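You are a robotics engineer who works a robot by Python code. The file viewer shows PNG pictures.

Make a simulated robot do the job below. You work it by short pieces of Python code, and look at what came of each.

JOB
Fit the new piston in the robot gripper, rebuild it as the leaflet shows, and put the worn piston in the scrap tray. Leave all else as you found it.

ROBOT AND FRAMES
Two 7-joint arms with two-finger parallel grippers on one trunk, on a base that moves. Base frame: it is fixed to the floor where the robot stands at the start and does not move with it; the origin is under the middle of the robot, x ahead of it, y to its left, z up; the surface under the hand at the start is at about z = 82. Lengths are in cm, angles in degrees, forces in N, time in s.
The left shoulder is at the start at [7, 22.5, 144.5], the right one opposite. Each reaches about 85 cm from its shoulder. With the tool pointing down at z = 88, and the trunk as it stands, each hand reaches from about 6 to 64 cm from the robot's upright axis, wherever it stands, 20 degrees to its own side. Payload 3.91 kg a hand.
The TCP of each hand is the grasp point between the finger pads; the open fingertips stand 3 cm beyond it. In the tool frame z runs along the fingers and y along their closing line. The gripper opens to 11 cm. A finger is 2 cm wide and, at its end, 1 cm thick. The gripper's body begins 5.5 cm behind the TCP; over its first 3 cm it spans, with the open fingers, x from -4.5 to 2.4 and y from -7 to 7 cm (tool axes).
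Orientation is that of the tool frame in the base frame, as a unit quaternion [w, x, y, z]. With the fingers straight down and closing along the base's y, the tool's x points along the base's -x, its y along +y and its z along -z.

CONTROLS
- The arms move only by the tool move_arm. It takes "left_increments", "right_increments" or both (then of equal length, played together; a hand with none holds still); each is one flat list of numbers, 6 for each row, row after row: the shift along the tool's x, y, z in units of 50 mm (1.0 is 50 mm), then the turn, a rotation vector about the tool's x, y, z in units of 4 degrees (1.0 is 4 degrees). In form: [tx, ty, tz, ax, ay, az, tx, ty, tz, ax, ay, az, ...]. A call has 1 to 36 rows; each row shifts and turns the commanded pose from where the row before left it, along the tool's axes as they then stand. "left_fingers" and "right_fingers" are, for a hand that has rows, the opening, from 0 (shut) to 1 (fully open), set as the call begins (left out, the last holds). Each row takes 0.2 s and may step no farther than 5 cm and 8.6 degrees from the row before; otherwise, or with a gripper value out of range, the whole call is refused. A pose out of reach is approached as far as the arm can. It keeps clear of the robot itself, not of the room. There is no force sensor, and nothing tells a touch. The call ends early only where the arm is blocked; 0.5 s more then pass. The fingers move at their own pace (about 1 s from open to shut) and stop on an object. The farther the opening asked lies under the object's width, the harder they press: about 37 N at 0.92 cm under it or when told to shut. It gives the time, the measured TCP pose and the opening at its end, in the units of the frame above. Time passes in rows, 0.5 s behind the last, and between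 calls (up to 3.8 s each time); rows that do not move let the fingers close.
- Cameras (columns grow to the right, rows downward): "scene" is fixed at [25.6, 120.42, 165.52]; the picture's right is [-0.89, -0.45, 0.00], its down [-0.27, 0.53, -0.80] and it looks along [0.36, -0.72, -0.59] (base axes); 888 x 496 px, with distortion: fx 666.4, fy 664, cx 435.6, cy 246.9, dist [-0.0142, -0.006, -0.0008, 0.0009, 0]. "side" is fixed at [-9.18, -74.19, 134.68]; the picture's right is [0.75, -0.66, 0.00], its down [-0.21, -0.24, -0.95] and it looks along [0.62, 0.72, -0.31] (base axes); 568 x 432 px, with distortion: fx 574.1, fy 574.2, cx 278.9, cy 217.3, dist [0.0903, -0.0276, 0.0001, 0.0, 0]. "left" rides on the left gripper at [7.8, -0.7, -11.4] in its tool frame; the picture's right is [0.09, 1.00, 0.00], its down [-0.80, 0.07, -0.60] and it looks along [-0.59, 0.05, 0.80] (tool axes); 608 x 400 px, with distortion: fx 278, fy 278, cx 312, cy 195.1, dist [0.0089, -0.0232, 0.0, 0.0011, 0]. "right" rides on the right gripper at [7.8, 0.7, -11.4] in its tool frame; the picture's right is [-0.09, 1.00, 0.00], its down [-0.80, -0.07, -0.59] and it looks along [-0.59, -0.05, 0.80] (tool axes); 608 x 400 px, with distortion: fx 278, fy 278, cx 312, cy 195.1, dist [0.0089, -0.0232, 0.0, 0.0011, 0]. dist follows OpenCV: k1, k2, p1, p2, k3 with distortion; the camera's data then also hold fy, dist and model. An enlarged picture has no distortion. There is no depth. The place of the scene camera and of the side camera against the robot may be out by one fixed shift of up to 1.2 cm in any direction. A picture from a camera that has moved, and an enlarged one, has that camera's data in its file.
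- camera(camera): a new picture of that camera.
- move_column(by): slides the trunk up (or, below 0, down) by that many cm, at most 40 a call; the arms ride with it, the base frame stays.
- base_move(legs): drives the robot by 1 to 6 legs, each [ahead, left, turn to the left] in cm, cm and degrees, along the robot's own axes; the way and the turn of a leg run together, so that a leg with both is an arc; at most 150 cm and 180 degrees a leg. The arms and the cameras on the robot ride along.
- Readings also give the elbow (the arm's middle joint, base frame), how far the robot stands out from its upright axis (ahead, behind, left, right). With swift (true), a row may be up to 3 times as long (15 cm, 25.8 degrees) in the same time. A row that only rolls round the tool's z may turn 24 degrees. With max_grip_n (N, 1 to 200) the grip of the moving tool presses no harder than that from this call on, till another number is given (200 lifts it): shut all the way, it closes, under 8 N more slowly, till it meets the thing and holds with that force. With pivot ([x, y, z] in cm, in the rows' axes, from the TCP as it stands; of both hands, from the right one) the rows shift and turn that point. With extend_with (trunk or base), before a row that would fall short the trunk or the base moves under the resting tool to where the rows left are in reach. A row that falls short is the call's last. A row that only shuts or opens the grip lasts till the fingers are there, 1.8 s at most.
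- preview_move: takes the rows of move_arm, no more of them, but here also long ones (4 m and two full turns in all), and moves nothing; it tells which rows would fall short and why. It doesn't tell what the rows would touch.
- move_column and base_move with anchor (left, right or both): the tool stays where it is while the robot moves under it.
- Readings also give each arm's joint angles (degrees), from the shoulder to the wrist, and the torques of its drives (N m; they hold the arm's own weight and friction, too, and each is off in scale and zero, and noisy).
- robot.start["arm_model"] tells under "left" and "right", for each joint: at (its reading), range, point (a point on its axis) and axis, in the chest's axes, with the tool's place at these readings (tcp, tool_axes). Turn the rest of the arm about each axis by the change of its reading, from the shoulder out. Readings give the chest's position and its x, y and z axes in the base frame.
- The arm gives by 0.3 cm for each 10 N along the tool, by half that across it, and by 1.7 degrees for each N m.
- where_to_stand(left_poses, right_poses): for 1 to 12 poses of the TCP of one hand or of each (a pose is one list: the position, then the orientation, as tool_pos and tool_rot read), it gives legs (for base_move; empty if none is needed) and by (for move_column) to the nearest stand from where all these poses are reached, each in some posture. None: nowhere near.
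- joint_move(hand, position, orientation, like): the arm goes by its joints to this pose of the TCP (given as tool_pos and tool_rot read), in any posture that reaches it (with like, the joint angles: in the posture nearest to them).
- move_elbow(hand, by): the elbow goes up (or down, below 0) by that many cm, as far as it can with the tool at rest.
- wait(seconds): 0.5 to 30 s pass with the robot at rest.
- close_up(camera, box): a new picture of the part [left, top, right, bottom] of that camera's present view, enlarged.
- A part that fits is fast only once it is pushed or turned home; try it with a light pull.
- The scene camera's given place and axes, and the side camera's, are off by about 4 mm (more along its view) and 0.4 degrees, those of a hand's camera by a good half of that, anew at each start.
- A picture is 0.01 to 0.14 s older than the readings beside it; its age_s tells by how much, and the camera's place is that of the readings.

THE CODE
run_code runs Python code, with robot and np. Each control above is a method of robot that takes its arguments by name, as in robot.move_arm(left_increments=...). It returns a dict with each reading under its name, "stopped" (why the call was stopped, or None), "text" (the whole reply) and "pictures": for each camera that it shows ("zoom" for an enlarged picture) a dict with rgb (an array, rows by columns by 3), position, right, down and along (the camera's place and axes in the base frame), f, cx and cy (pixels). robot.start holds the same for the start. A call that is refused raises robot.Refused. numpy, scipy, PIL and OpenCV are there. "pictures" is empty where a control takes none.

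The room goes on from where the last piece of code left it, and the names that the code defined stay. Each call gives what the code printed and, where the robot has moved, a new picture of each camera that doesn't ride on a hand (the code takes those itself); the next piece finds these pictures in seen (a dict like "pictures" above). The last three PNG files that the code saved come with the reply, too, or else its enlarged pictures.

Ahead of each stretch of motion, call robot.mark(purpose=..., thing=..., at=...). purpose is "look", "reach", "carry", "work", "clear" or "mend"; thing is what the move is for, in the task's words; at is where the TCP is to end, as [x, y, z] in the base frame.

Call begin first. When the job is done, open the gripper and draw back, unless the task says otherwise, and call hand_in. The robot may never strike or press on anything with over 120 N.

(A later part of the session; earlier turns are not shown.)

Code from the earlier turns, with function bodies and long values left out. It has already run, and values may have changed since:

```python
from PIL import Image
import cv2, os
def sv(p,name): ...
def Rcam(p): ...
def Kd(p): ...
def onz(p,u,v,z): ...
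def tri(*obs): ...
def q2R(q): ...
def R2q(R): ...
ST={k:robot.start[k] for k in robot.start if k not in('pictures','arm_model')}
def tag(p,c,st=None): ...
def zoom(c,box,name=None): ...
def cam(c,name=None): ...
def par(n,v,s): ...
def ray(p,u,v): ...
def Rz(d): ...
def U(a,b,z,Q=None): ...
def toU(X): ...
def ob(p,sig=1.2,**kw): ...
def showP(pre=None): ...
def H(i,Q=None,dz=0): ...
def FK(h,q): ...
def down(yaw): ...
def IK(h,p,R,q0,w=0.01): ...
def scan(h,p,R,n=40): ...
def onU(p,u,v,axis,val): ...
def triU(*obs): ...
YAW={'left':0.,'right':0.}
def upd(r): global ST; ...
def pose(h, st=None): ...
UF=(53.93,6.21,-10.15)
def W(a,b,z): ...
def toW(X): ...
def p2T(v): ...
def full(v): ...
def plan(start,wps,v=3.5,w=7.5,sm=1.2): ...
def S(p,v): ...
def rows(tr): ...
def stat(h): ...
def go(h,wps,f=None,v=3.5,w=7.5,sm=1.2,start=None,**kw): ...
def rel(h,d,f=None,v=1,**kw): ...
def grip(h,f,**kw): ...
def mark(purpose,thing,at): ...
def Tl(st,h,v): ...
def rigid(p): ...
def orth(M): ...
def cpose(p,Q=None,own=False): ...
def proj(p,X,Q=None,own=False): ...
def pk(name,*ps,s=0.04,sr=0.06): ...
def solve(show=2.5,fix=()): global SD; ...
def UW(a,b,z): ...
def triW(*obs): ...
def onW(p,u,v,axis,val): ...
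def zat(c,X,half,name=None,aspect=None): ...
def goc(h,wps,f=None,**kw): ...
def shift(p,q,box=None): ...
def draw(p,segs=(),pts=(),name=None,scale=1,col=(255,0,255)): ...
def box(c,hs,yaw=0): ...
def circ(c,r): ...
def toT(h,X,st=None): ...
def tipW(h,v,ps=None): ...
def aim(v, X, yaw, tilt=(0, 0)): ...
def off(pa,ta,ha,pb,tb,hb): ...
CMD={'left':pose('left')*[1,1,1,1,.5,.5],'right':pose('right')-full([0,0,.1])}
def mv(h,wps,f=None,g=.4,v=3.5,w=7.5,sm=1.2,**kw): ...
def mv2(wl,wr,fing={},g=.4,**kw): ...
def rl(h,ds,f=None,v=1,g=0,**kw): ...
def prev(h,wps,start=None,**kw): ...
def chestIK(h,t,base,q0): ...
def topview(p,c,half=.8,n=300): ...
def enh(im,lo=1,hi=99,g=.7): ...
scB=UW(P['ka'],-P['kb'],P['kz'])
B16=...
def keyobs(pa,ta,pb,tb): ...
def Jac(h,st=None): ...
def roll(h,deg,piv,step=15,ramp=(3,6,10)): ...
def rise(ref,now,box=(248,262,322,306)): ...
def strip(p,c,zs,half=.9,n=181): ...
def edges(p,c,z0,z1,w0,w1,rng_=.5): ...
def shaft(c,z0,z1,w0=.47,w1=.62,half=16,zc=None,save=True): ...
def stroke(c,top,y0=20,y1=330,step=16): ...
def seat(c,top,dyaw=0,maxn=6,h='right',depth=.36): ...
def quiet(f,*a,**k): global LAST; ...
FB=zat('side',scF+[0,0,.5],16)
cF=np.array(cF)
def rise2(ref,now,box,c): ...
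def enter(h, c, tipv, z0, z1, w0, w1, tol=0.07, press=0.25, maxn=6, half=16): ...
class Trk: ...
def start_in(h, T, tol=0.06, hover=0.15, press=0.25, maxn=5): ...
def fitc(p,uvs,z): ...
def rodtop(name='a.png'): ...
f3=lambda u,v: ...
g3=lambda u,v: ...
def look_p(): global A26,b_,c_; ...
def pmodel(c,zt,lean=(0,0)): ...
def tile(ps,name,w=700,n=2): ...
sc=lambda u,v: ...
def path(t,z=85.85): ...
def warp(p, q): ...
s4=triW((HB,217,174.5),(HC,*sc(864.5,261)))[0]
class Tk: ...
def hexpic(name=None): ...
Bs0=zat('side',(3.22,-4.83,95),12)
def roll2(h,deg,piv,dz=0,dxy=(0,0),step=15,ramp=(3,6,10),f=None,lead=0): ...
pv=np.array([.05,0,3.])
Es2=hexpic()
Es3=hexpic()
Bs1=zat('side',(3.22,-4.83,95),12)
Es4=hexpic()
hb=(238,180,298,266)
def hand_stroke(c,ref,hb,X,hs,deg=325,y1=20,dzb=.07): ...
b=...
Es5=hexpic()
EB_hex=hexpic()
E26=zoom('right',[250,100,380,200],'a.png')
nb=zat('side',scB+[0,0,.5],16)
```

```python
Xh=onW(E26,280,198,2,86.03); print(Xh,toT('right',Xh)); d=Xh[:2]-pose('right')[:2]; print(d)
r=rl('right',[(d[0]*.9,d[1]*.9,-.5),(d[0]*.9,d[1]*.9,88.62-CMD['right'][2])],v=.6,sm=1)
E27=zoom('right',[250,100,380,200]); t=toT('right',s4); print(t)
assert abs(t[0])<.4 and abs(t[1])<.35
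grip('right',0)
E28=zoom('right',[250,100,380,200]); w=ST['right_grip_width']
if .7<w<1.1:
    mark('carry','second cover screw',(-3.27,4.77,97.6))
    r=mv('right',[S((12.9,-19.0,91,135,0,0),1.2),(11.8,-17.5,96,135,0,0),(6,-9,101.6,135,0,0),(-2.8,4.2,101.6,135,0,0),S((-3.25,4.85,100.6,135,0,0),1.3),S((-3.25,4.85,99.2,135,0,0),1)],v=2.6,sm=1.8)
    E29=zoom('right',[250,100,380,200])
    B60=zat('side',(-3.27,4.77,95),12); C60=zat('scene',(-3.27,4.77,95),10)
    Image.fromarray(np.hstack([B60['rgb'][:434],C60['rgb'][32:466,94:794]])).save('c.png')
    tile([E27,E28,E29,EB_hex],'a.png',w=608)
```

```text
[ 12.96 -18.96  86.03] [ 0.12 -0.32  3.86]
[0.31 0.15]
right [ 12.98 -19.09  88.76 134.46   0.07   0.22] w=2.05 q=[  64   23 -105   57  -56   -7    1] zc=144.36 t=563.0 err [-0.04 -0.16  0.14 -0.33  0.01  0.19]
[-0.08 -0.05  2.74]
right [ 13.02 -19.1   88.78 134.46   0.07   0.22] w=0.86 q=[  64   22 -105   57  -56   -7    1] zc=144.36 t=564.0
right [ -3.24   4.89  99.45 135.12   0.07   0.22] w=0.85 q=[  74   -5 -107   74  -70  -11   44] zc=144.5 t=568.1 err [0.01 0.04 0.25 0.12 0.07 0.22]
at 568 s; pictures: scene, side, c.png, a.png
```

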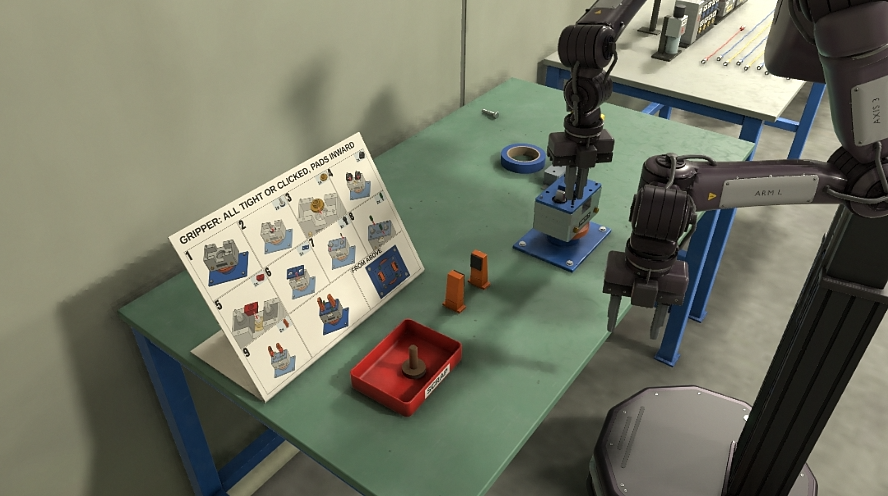

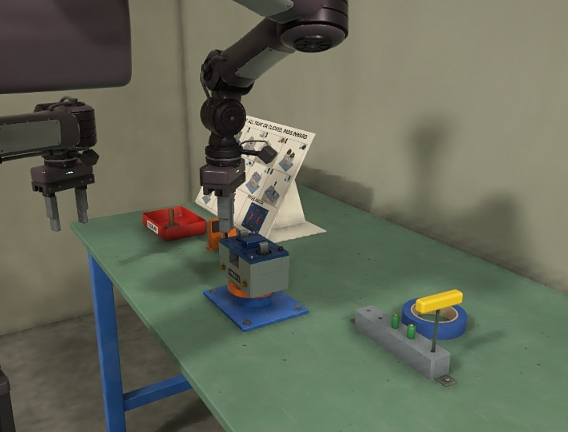

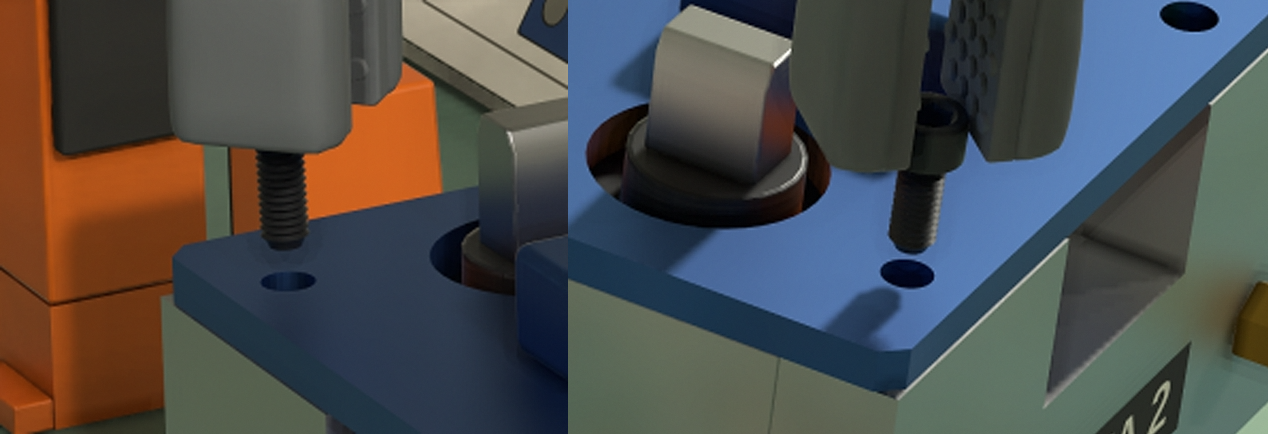

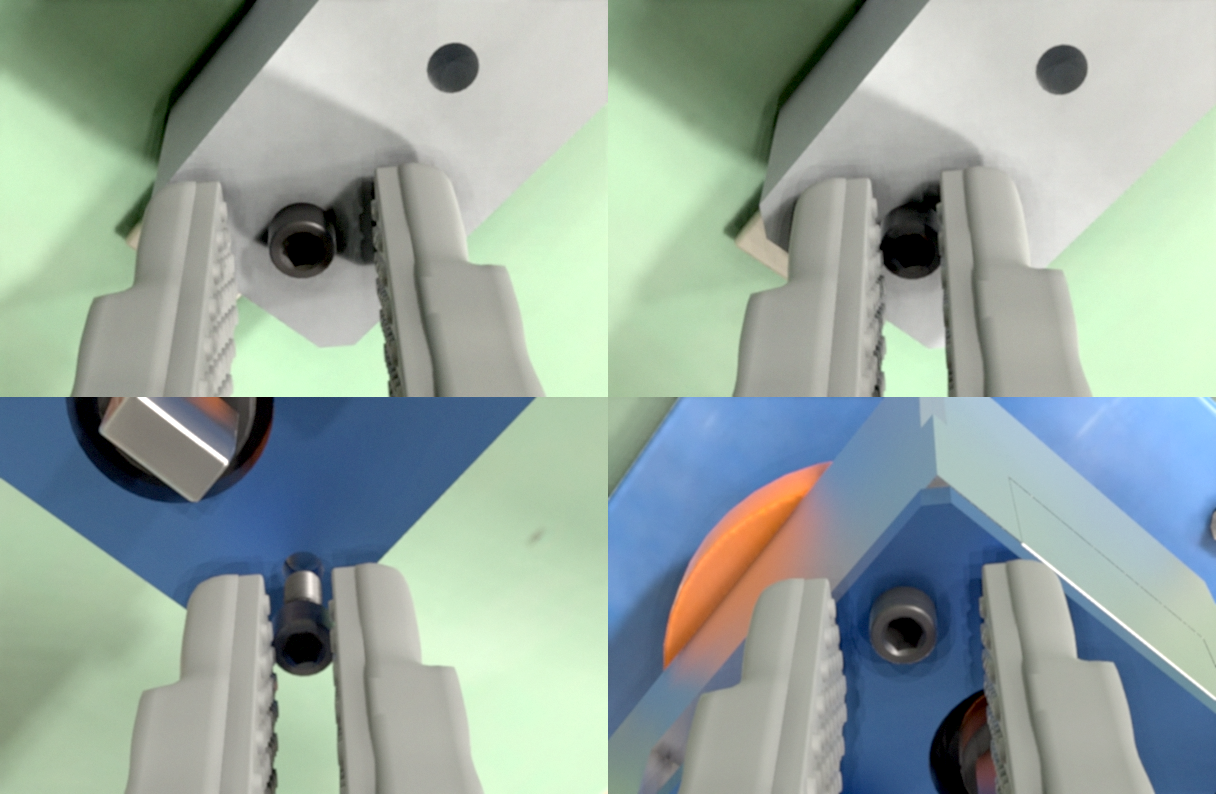

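```python
d=off(B60,(285.5,242),(288,281),C60,sc(911.5,242),sc(907.5,273.5))
T=Tk((-3.27,4.77,95),12,10,B60,C60,(175,60,400,175),(330,100,480,225),d)
r=rl('right',[S((d[0]*.9,d[1]*.9,d[2]+.25),.2),S((d[0]*.9,d[1]*.9,d[2]-.2),.2)],sm=1); print(ST['right_joint torques']); d=T.d()
```

```text
tip [-3.25  4.81 94.65] [0.01 0.01] hole [-3.24  4.78 94.15] [0.01 0.01] d [ 0.   -0.03 -0.49]
right [ -3.25   4.77  98.77 135.12   0.07   0.22] w=0.85 q=[  73   -5 -108   73  -70  -12   44] zc=144.5 t=569.3 err [-0.01 -0.06  0.16  0.07  0.04  0.13]
[10.67, -3.0, 5.3, 2.48, -0.01, 0.08, -0.02]
  d [ 0.11 -0.03  0.01] match 0.89 0.74 res 0.8
at 569 s; pictures: scene, side, c.png
```

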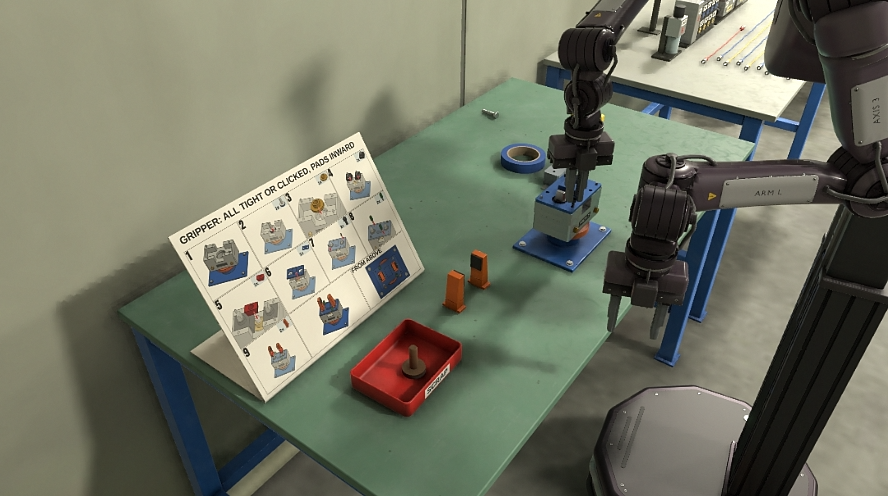

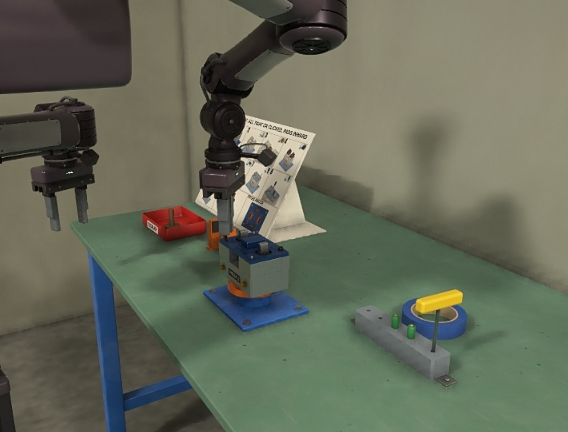

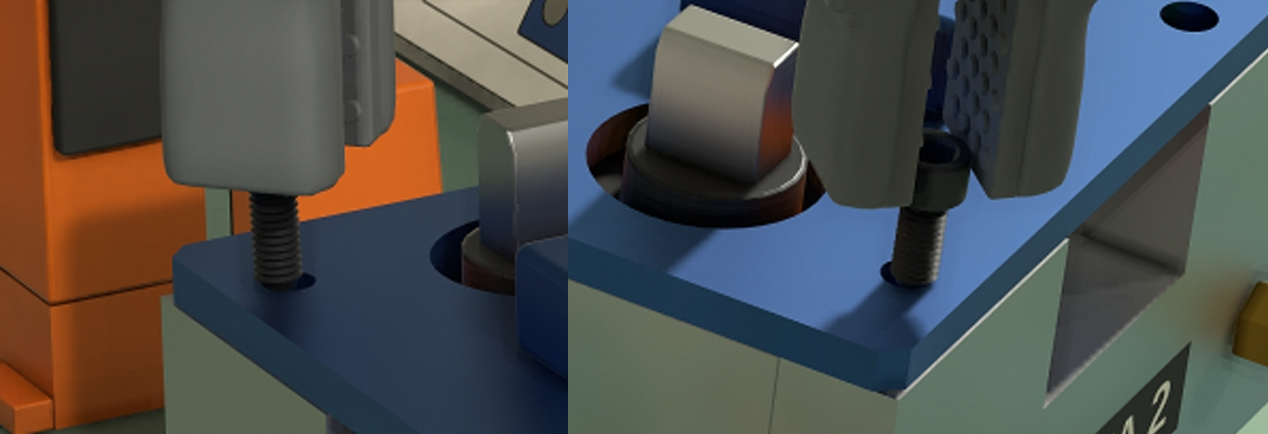

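```python
r=rl('right',[S((.14,-.02,0),.07)],sm=1); print(ST['right_joint torques'])
T.bc=(340,105,470,195); d=T.d()
```

```text
right [ -3.21   4.75  98.58 134.97   0.07   0.22] w=0.85 q=[  73   -5 -108   73  -69  -11   43] zc=144.5 t=570.6 err [-0.1  -0.07 -0.03 -0.08  0.04  0.13]
[11.69, -2.44, 6.34, 1.56, -0.16, -0.04, -0.11]
  d [0.02 0.08 0.16] match 0.69 0.98 res 1.0
at 571 s; pictures: scene, side, c.png
```

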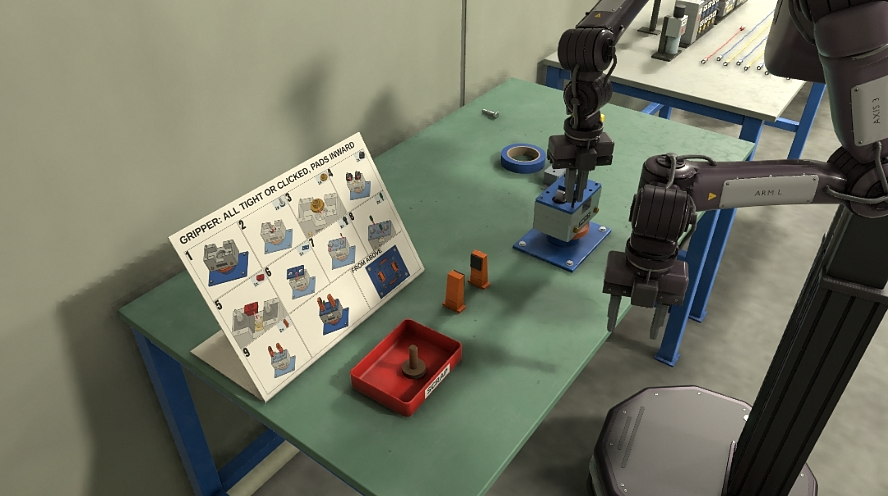

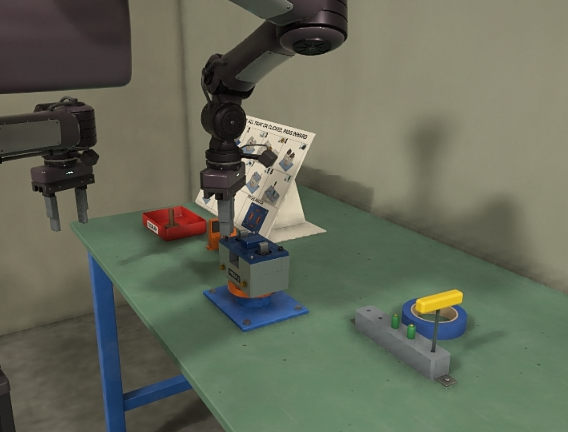

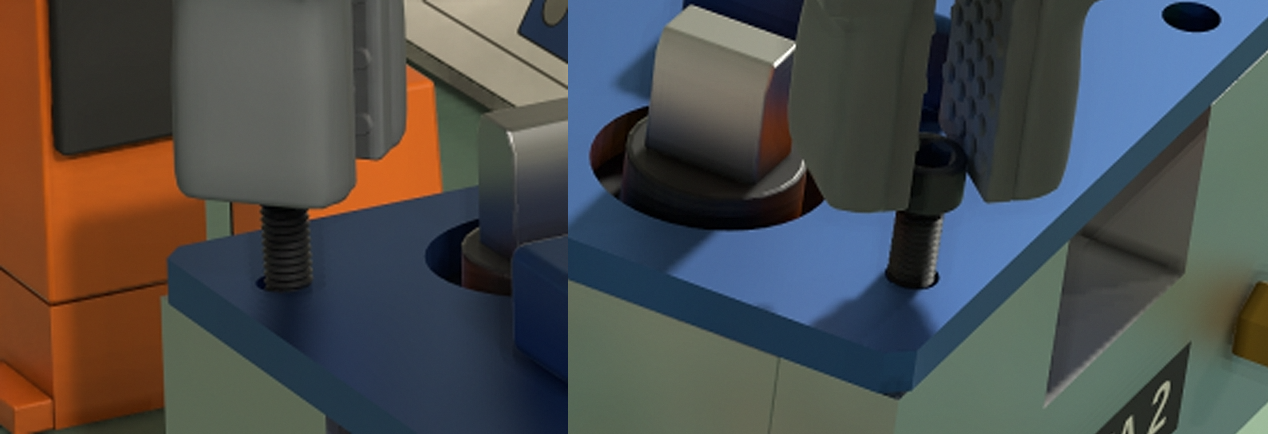

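```python
r=rl('right',[S((0,.07,-.2),.2),S((0,.07,-.95),.3)],sm=1); print(ST['right_joint torques'])
B61=zat('side',(-3.27,4.77,95),12); C61=zat('scene',(-3.27,4.77,95),10); E30=hexpic()
print(shift(B60,B61,(175,60,400,150)),shift(C60,C61,(400,110,560,190)))
Image.fromarray(np.hstack([B61['rgb'][:434],C61['rgb'][32:466,94:794]])).save('c.png'); Image.fromarray(enh(E30['rgb'])).save('a.png')
print(triW((C61,*sc(928,213)),(E30,303,247)))
```

```text
right [ -3.19   4.75  97.98 135.02  -0.15   0.29] w=0.86 q=[  72   -6 -108   71  -69  -11   42] zc=144.57 t=571.7 err [-0.08 -0.13  0.32 -0.03 -0.18  0.2 ]
[10.2, -2.58, 5.36, 1.37, 0.96, -0.29, -0.21]
(array([-122.81,  -31.65]), 0.44) (array([-7.67, 91.22]), 0.73)
(array([-3.38,  4.85, 95.13]), array([0.06, 0.06]))
at 572 s; pictures: scene, side, c.png, a.png
```

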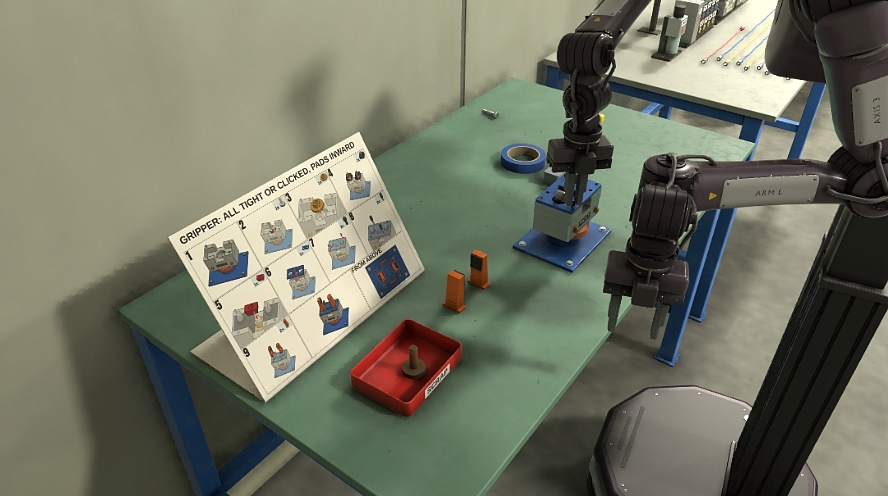

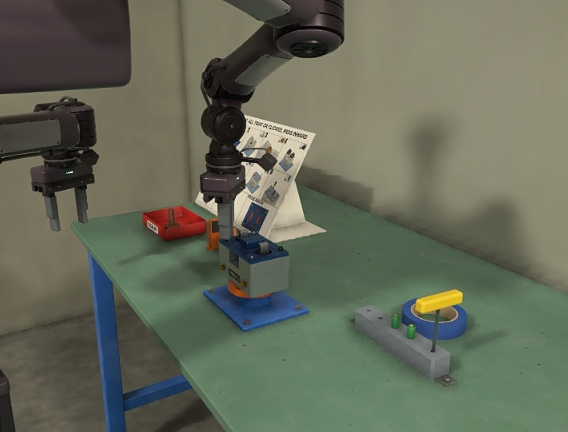

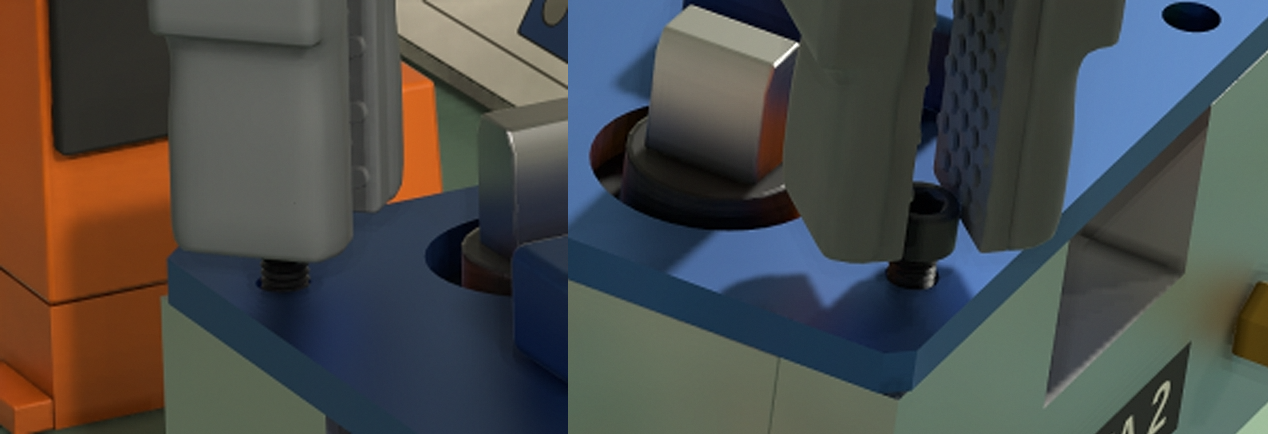

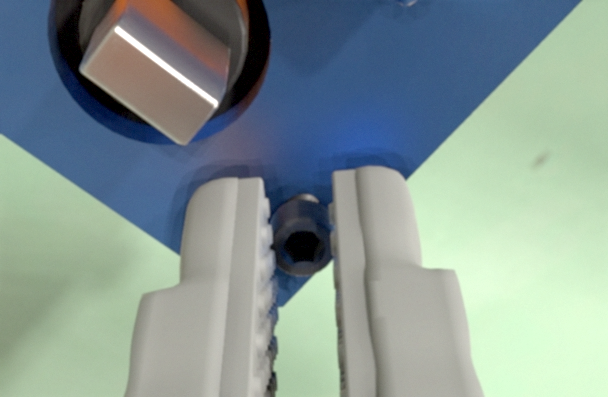

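```python
hv=toT('right',(-3.28,4.77,95.26)); print(hv, toT('right',onW(E30,303,247,2,95.26)))
print(robot.preview_move(right_increments=[float(v) for x in [22]*5+[-22]*15 for v in (0,0,0,0,0,x/4)])['text'])
mark('work','second cover screw',(-3.27,4.77,97.6))
r=roll2('right',-110,np.array([-.03,0,3.]),dz=.05,step=15)
grip('right',1.75)
Fs0=zat('side',(-3.27,4.77,95),12); Fc0=zat('scene',(-3.27,4.77,95),10); Ef0=hexpic()
Image.fromarray(np.hstack([Fs0['rgb'][:434],Fc0['rgb'][32:466,94:794]])).save('c.png'); Image.fromarray(enh(Ef0['rgb'])).save('a.png')
print(toT('right',(-3.28,4.77,95.2)))
```

```text
[-0.07  0.04  2.72] [-0.11 -0.01  2.72]
every row is in reach
right [-3.36  4.69 98.09 24.97 -0.03  0.11] w=0.86 q=[ 63  -3 -95  69 -77 -24 146] zc=144.39 t=574.3 err [-0.21 -0.2   0.38 -0.08 -0.06  0.02] tau [10.45, -2.7, 5.66, 2.34, 0.2, -0.26, -0.13] tip [-3.34  4.7  95.09]
right [-3.25  4.75 97.76 24.74 -0.07  0.22] w=1.74 q=[ 63  -3 -95  69 -77 -24 146] zc=144.37 t=576.0
[0.01 0.03 2.56]
at 576 s; pictures: scene, side, c.png, a.png
```

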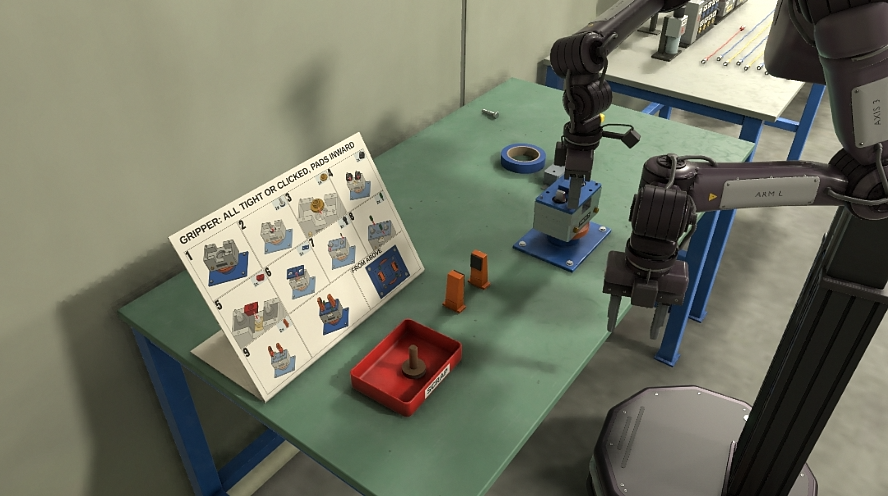

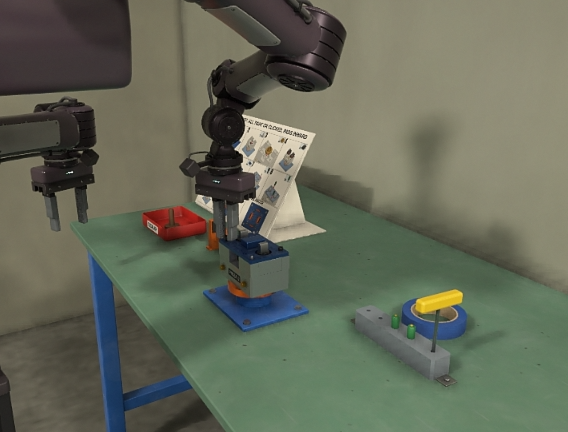

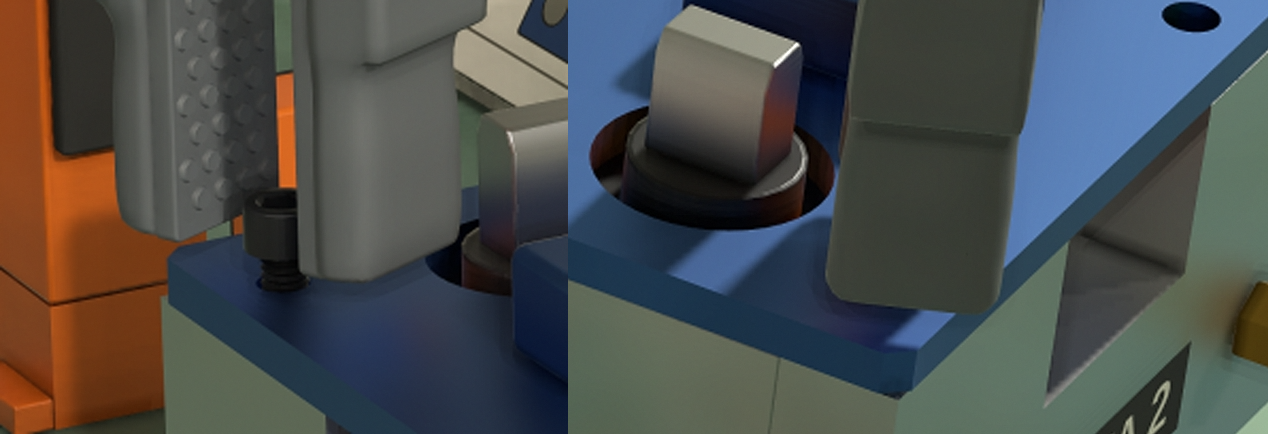

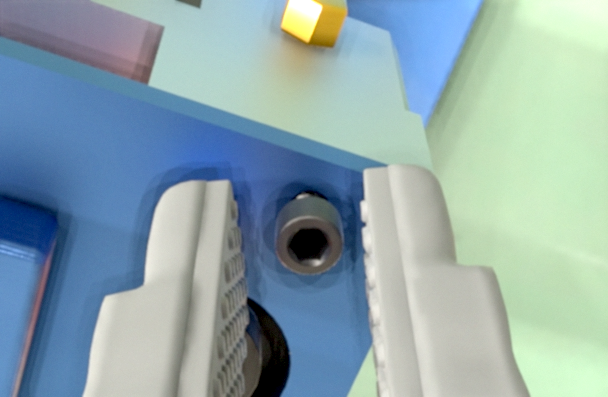

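```python
pv=np.array([.02,0,3.])
b=hand_stroke((-3.28,4.77),Fs0,(240,185,296,255),(-3.27,4.77,95),12,deg=325,y1=25,dzb=-.12)
Image.fromarray(np.hstack([Fs0['rgb'],b['rgb']])).save('a.png'); print(stat('right'))
```

```text
t [ 0.06 -0.01  2.65] w 0.86 tau -0.11 err [-0.04 -0.1   0.01 -0.37  0.44 -0.06] sank 0.092 dx 1.0 0.87 z 97.7
right [-3.1   4.78 97.7  24.51  0.36 -0.01] w=1.75 q=[ 63  -3 -96  69 -76 -23 146] zc=144.4 t=586.4
at 586 s; pictures: scene, side, a.png
```

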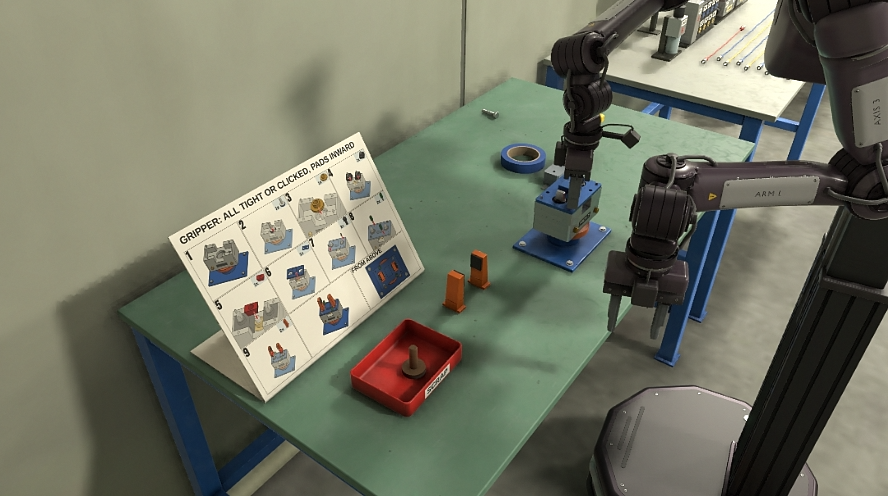

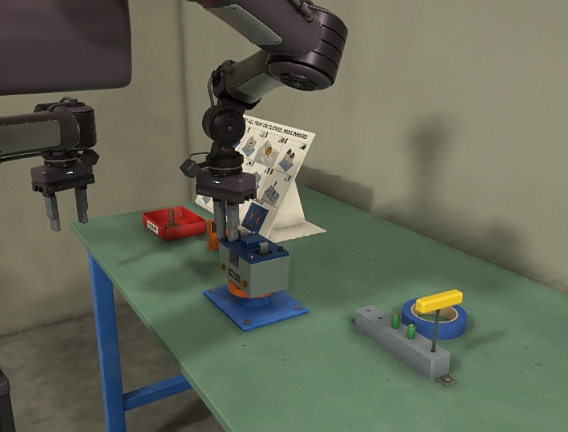

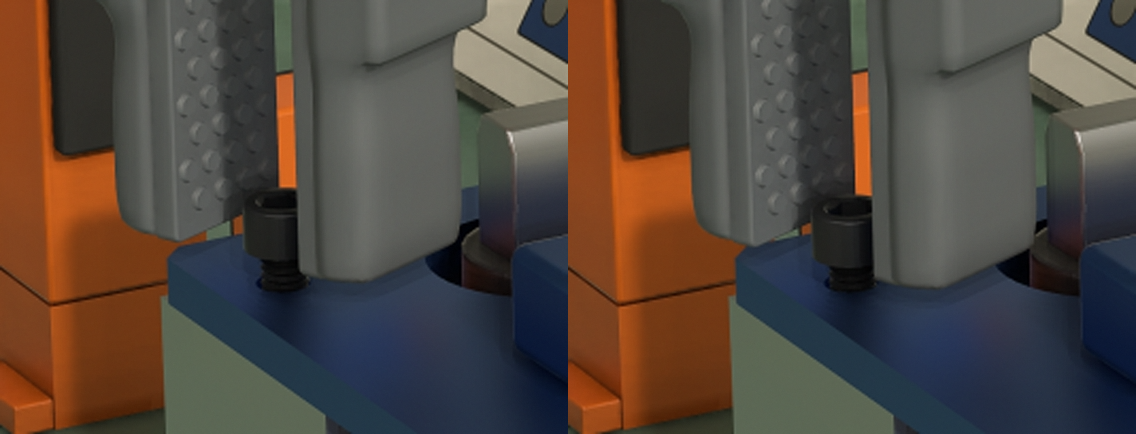

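```python
for i in range(3):
    b=hand_stroke((-3.28,4.77),Fs0,(240,185,296,250),(-3.27,4.77,95),12,deg=325,y1=25,dzb=.04)
    if b is None: break
Image.fromarray(np.hstack([Fs0['rgb'],b['rgb']])).save('a.png')
quiet(roll2,'right',355-CMD['right'][3],pv,dz=.03,step=22,ramp=(8,15)); print(toT('right',(-3.28,4.77,94.9)))
grip('right',0); assert .7<ST['right_grip_width']<1.05
roll2('right',-175,pv,dz=-.05,step=18,ramp=(5,10))
grip('right',1.9); EF_hex=hexpic(); EF_pose=pose('right'); Image.fromarray(enh(EF_hex['rgb'])).save('b.png')
KB=zat('side',(12.9,-34.5,90),50); KC=zat('scene',(12.9,-34.5,90),32)
Image.fromarray(np.hstack([KB['rgb'][:434],KC['rgb'][32:466,94:794]])).save('c.png')
```

```text
t [-0.02 -0.08  2.76] w 0.88 tau -0.09 err [-0.14  0.01  0.16 -0.6   0.41  0.05] sank 0.181 dx 1.9 0.8 z 97.69
t [0.06 0.08 2.81] w 0.85 tau -0.1 err [ 0.04  0.07  0.15 -0.37  0.3   0.02] sank 0.275 dx 2.4 0.88 z 97.66
t [0.2  0.11 2.84] w 0.83 tau -0.14 err [-0.13 -0.13  0.37 -0.37 -0.02  0.27] sank 0.36 dx 1.3 0.93 z 97.62
[ 0.09 -0.02  2.69]
right [ -3.14   4.84  97.6  354.75  -0.24   0.22] w=0.87 q=[  88  -15 -131   76  -50    7 -161] zc=144.46 t=621.5
right [ -3.43   4.79  97.59 179.71   0.08   0.35] w=0.87 q=[ 65  -4 -98  70 -75 -21  -8] zc=144.28 t=624.4 err [-0.24 -0.09  0.26 -0.29  0.06  0.26] tau [13.86, -2.2, 6.29, 1.83, -0.37, -0.75, -0.09] tip [-3.43  4.8  94.59]
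right [ -3.16   4.75  97.69 179.6    0.24  -0.09] w=1.94 q=[ 65  -3 -98  70 -74 -21  -8] zc=144.28 t=625.4
at 625 s; pictures: scene, side, a.png, b.png, c.png
```

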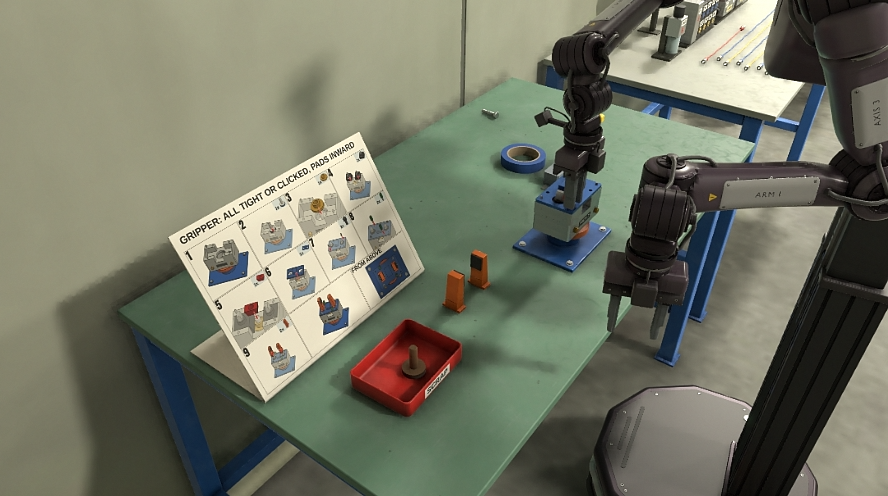

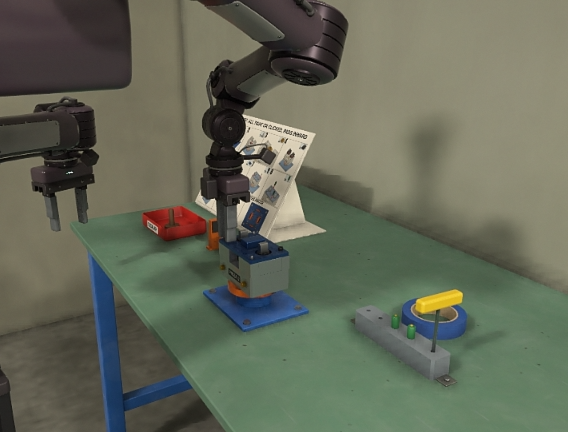

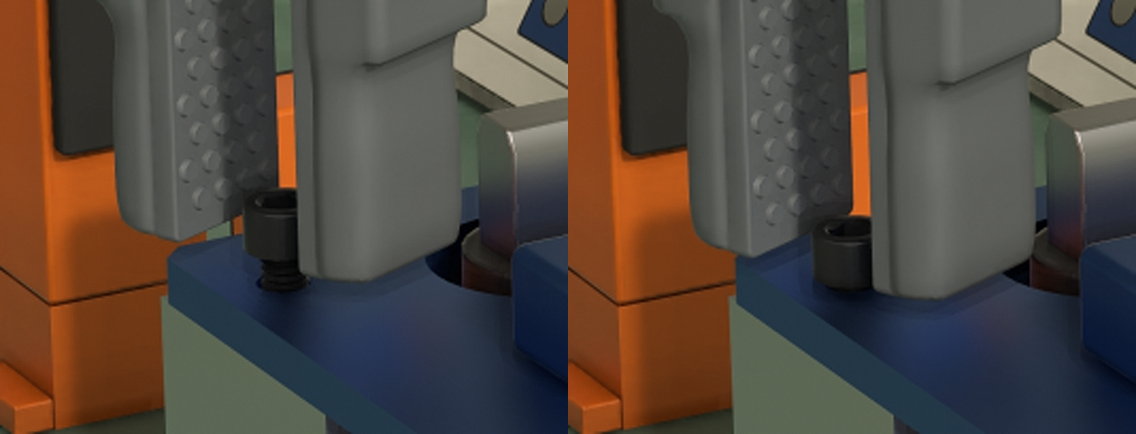

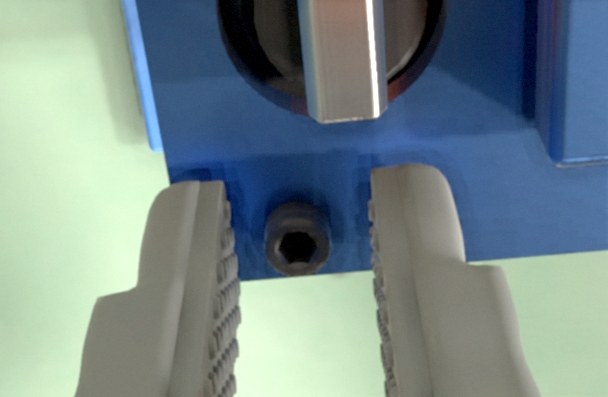

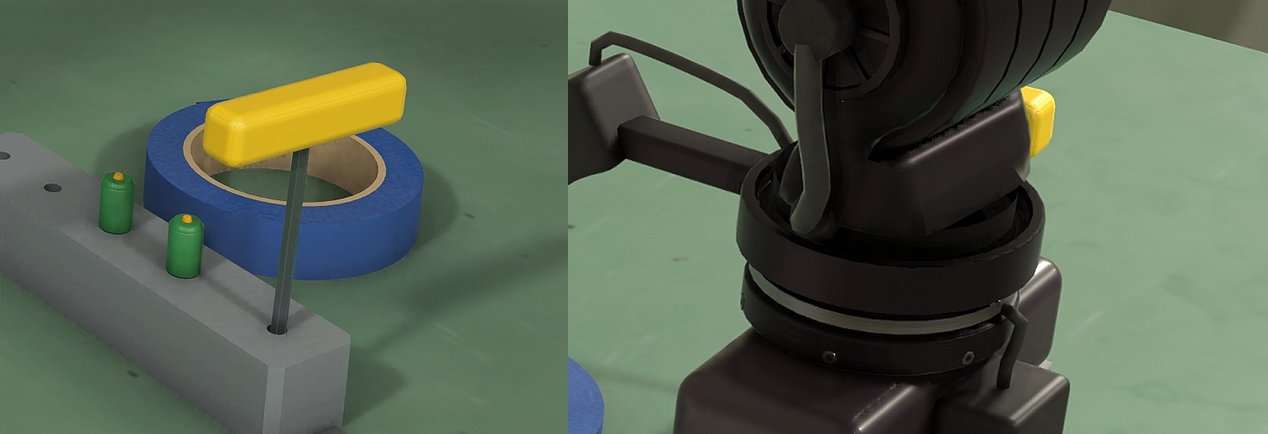

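```python
mark('reach','hex key',(12.9,-34.5,94.15))
r=mv('right',[S((-3.2,4.75,100.3,180,0,0),1.6),(0,-3,101.5,180,0,0),(12.9,-34.7,101.5,180,0,0),S((12.9,-34.7,99.3,180,0,0),2)],f=3.6,v=3.6,sm=1.5)
KB=zat('side',(12.9,-34.5,90.3),46); KC=zat('scene',(12.9,-34.5,90.3),28); KE=zoom('right',[190,40,440,260],'a.png')
Image.fromarray(KB['rgb']).resize((1136,868),Image.BICUBIC).save('b.png'); Image.fromarray(KC['rgb'][:,200:700]).resize((1000,996),Image.BICUBIC).save('c.png')
nf=zat('side',cF+[0,0,.5],16); print(FB['f'],nf['f'],FB['cx'],nf['cx'],FB['cy'],nf['cy'])
```

```text
right [ 12.62 -34.99  99.69 179.6    0.24  -0.09] w=3.57 q=[  80   53 -111   84  -60   -3  -48] zc=144.4 t=629.8 err [-0.28 -0.29  0.39 -0.4   0.24 -0.09]
7774.3 7759.5 995.3 993.3 -31.9 -31.5
at 630 s; pictures: scene, side, a.png, b.png, c.png
```

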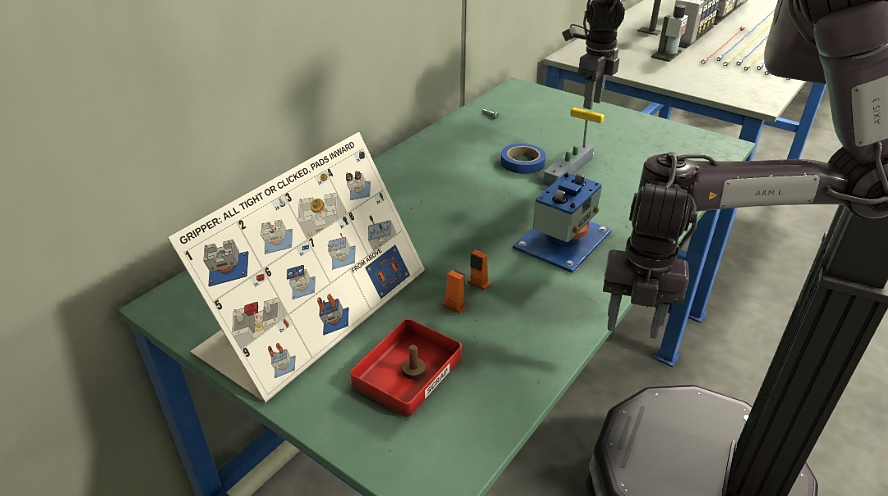

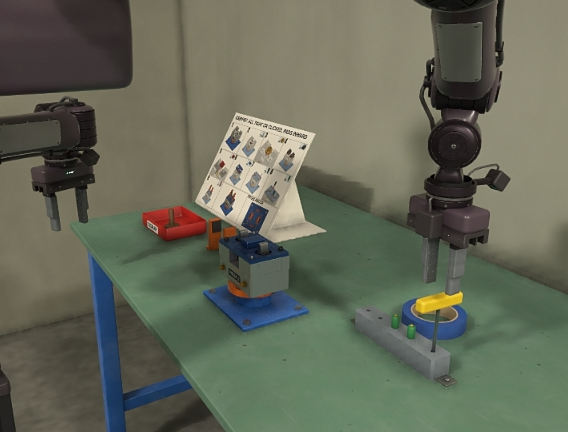

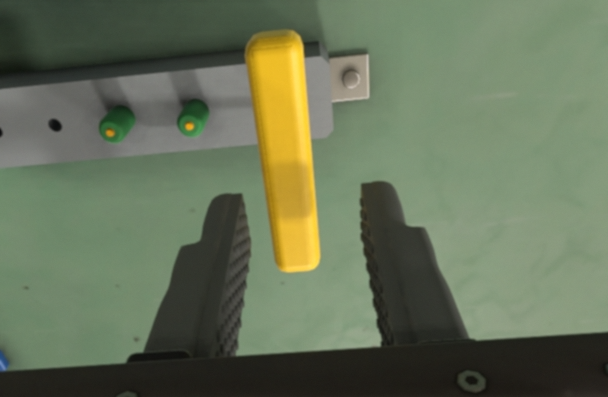

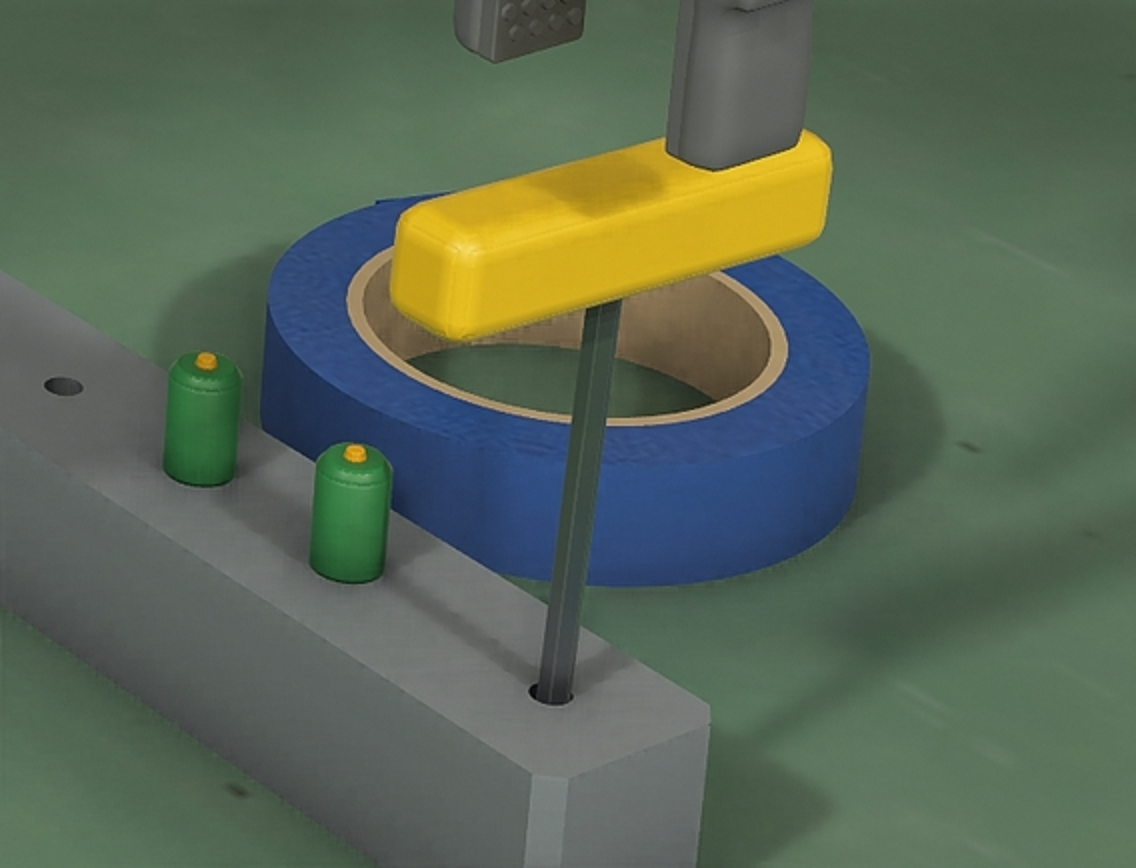

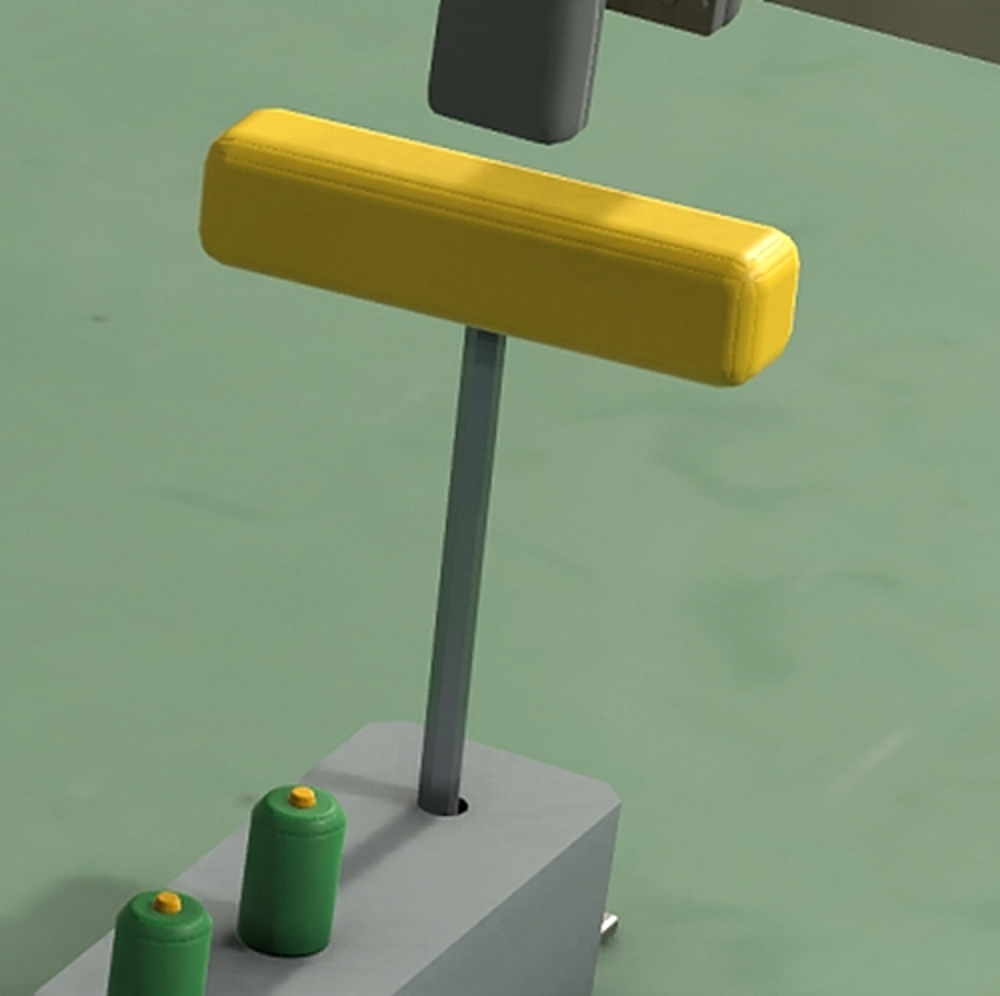

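```python
def line2(pa,a1,a2,pb,b1,b2):
    ns=[];os=[]
    for p,u1,u2 in ((pa,a1,a2),(pb,b1,b2)):
        o,w1=ray(p,*u1); _,w2=ray(p,*u2); ns.append(Rz(-UF[2])@np.cross(w1,w2)); os.append(toW(o))
    def at(z):
        A=np.array([ns[0],ns[1],[0,0,1.]]); return np.linalg.solve(A,[ns[0]@os[0],ns[1]@os[1],z])
    return at
h2=lambda u,v,o=0:((u+.5)/2-.5+o,(v+.5)/2-.5)
at=line2(KB,h2(603,312),h2(555.5,690),KC,h2(485,335,200),h2(440,800,200))
print(at(82.05),at(85.46),at(94.1)); ax=(at(94.1)-at(82.05))/12.05; print('tilt_a',-np.degrees(ax[1]),'tilt_b',np.degrees(ax[0]))
e1=onW(KE,275,48,2,94.75); e2=onW(KE,298,268,2,95.25); print(e1,e2,np.degrees(np.arctan2(*(e1-e2)[[1,0]])))
print(rise(warp(FB,nf),nf,(254,258,318,288)))
Image.fromarray(np.hstack([warp(FB,nf)['rgb'],nf['rgb']])).save('a.png')
```

```text
[ 12.84 -34.6   82.05] [ 12.99 -34.59  85.46] [ 13.38 -34.55  94.1 ]
tilt_a -0.25954989097488973 tilt_b 2.5258465148944147
[ 17.25 -34.54  94.75] [  9.49 -34.47  95.25] -0.5829724572165966
(np.float64(0.047), np.float64(-0.6), 0.97)
at 630 s; pictures: a.png
```

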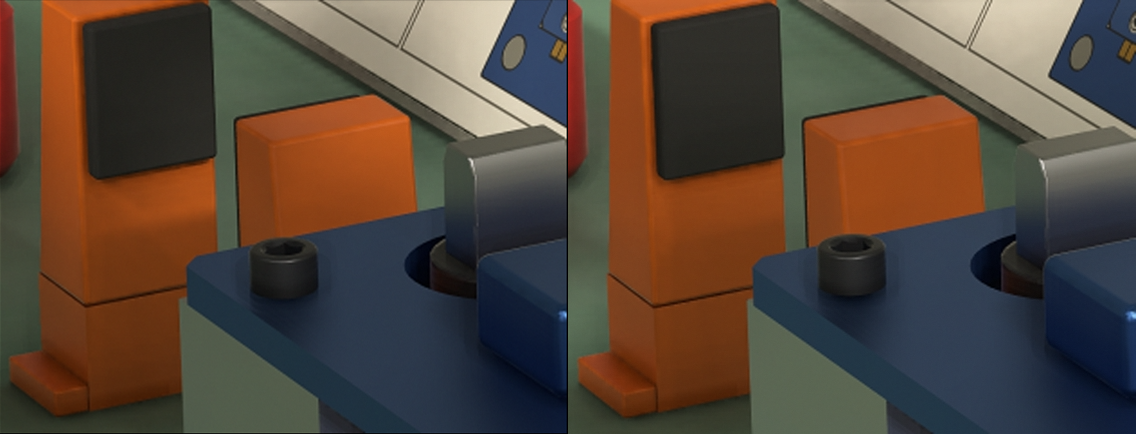

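```python
r=mv('right',[S((13.5,-34.5,96.5,179.7,0,2.5),1.5),S((13.42,-34.5,94.1,179.7,0,2.5),1.3)],sm=1.2)
t=toT('right',at(94.1)); print(t, toT('right',at(82.05)))
KB2=zat('side',(13.2,-34.5,93.5),34); KC2=zat('scene',(13.2,-34.5,93.5),22); KE2=zoom('right',[190,40,440,260],'a.png')
Image.fromarray(np.hstack([KB2['rgb'][:434],KC2['rgb'][32:466,94:794]])).save('c.png')
```

```text
right [ 13.31 -34.56  94.21 179.47   0.03   2.42] w=3.57 q=[  74   45 -112   72  -57    0  -51] zc=144.4 t=631.5 err [-0.11 -0.06  0.11 -0.23  0.03 -0.08]
[ 0.07 -0.01  0.11] [ 0.05  0.05 12.17]
at 631 s; pictures: scene, side, a.png, c.png
```

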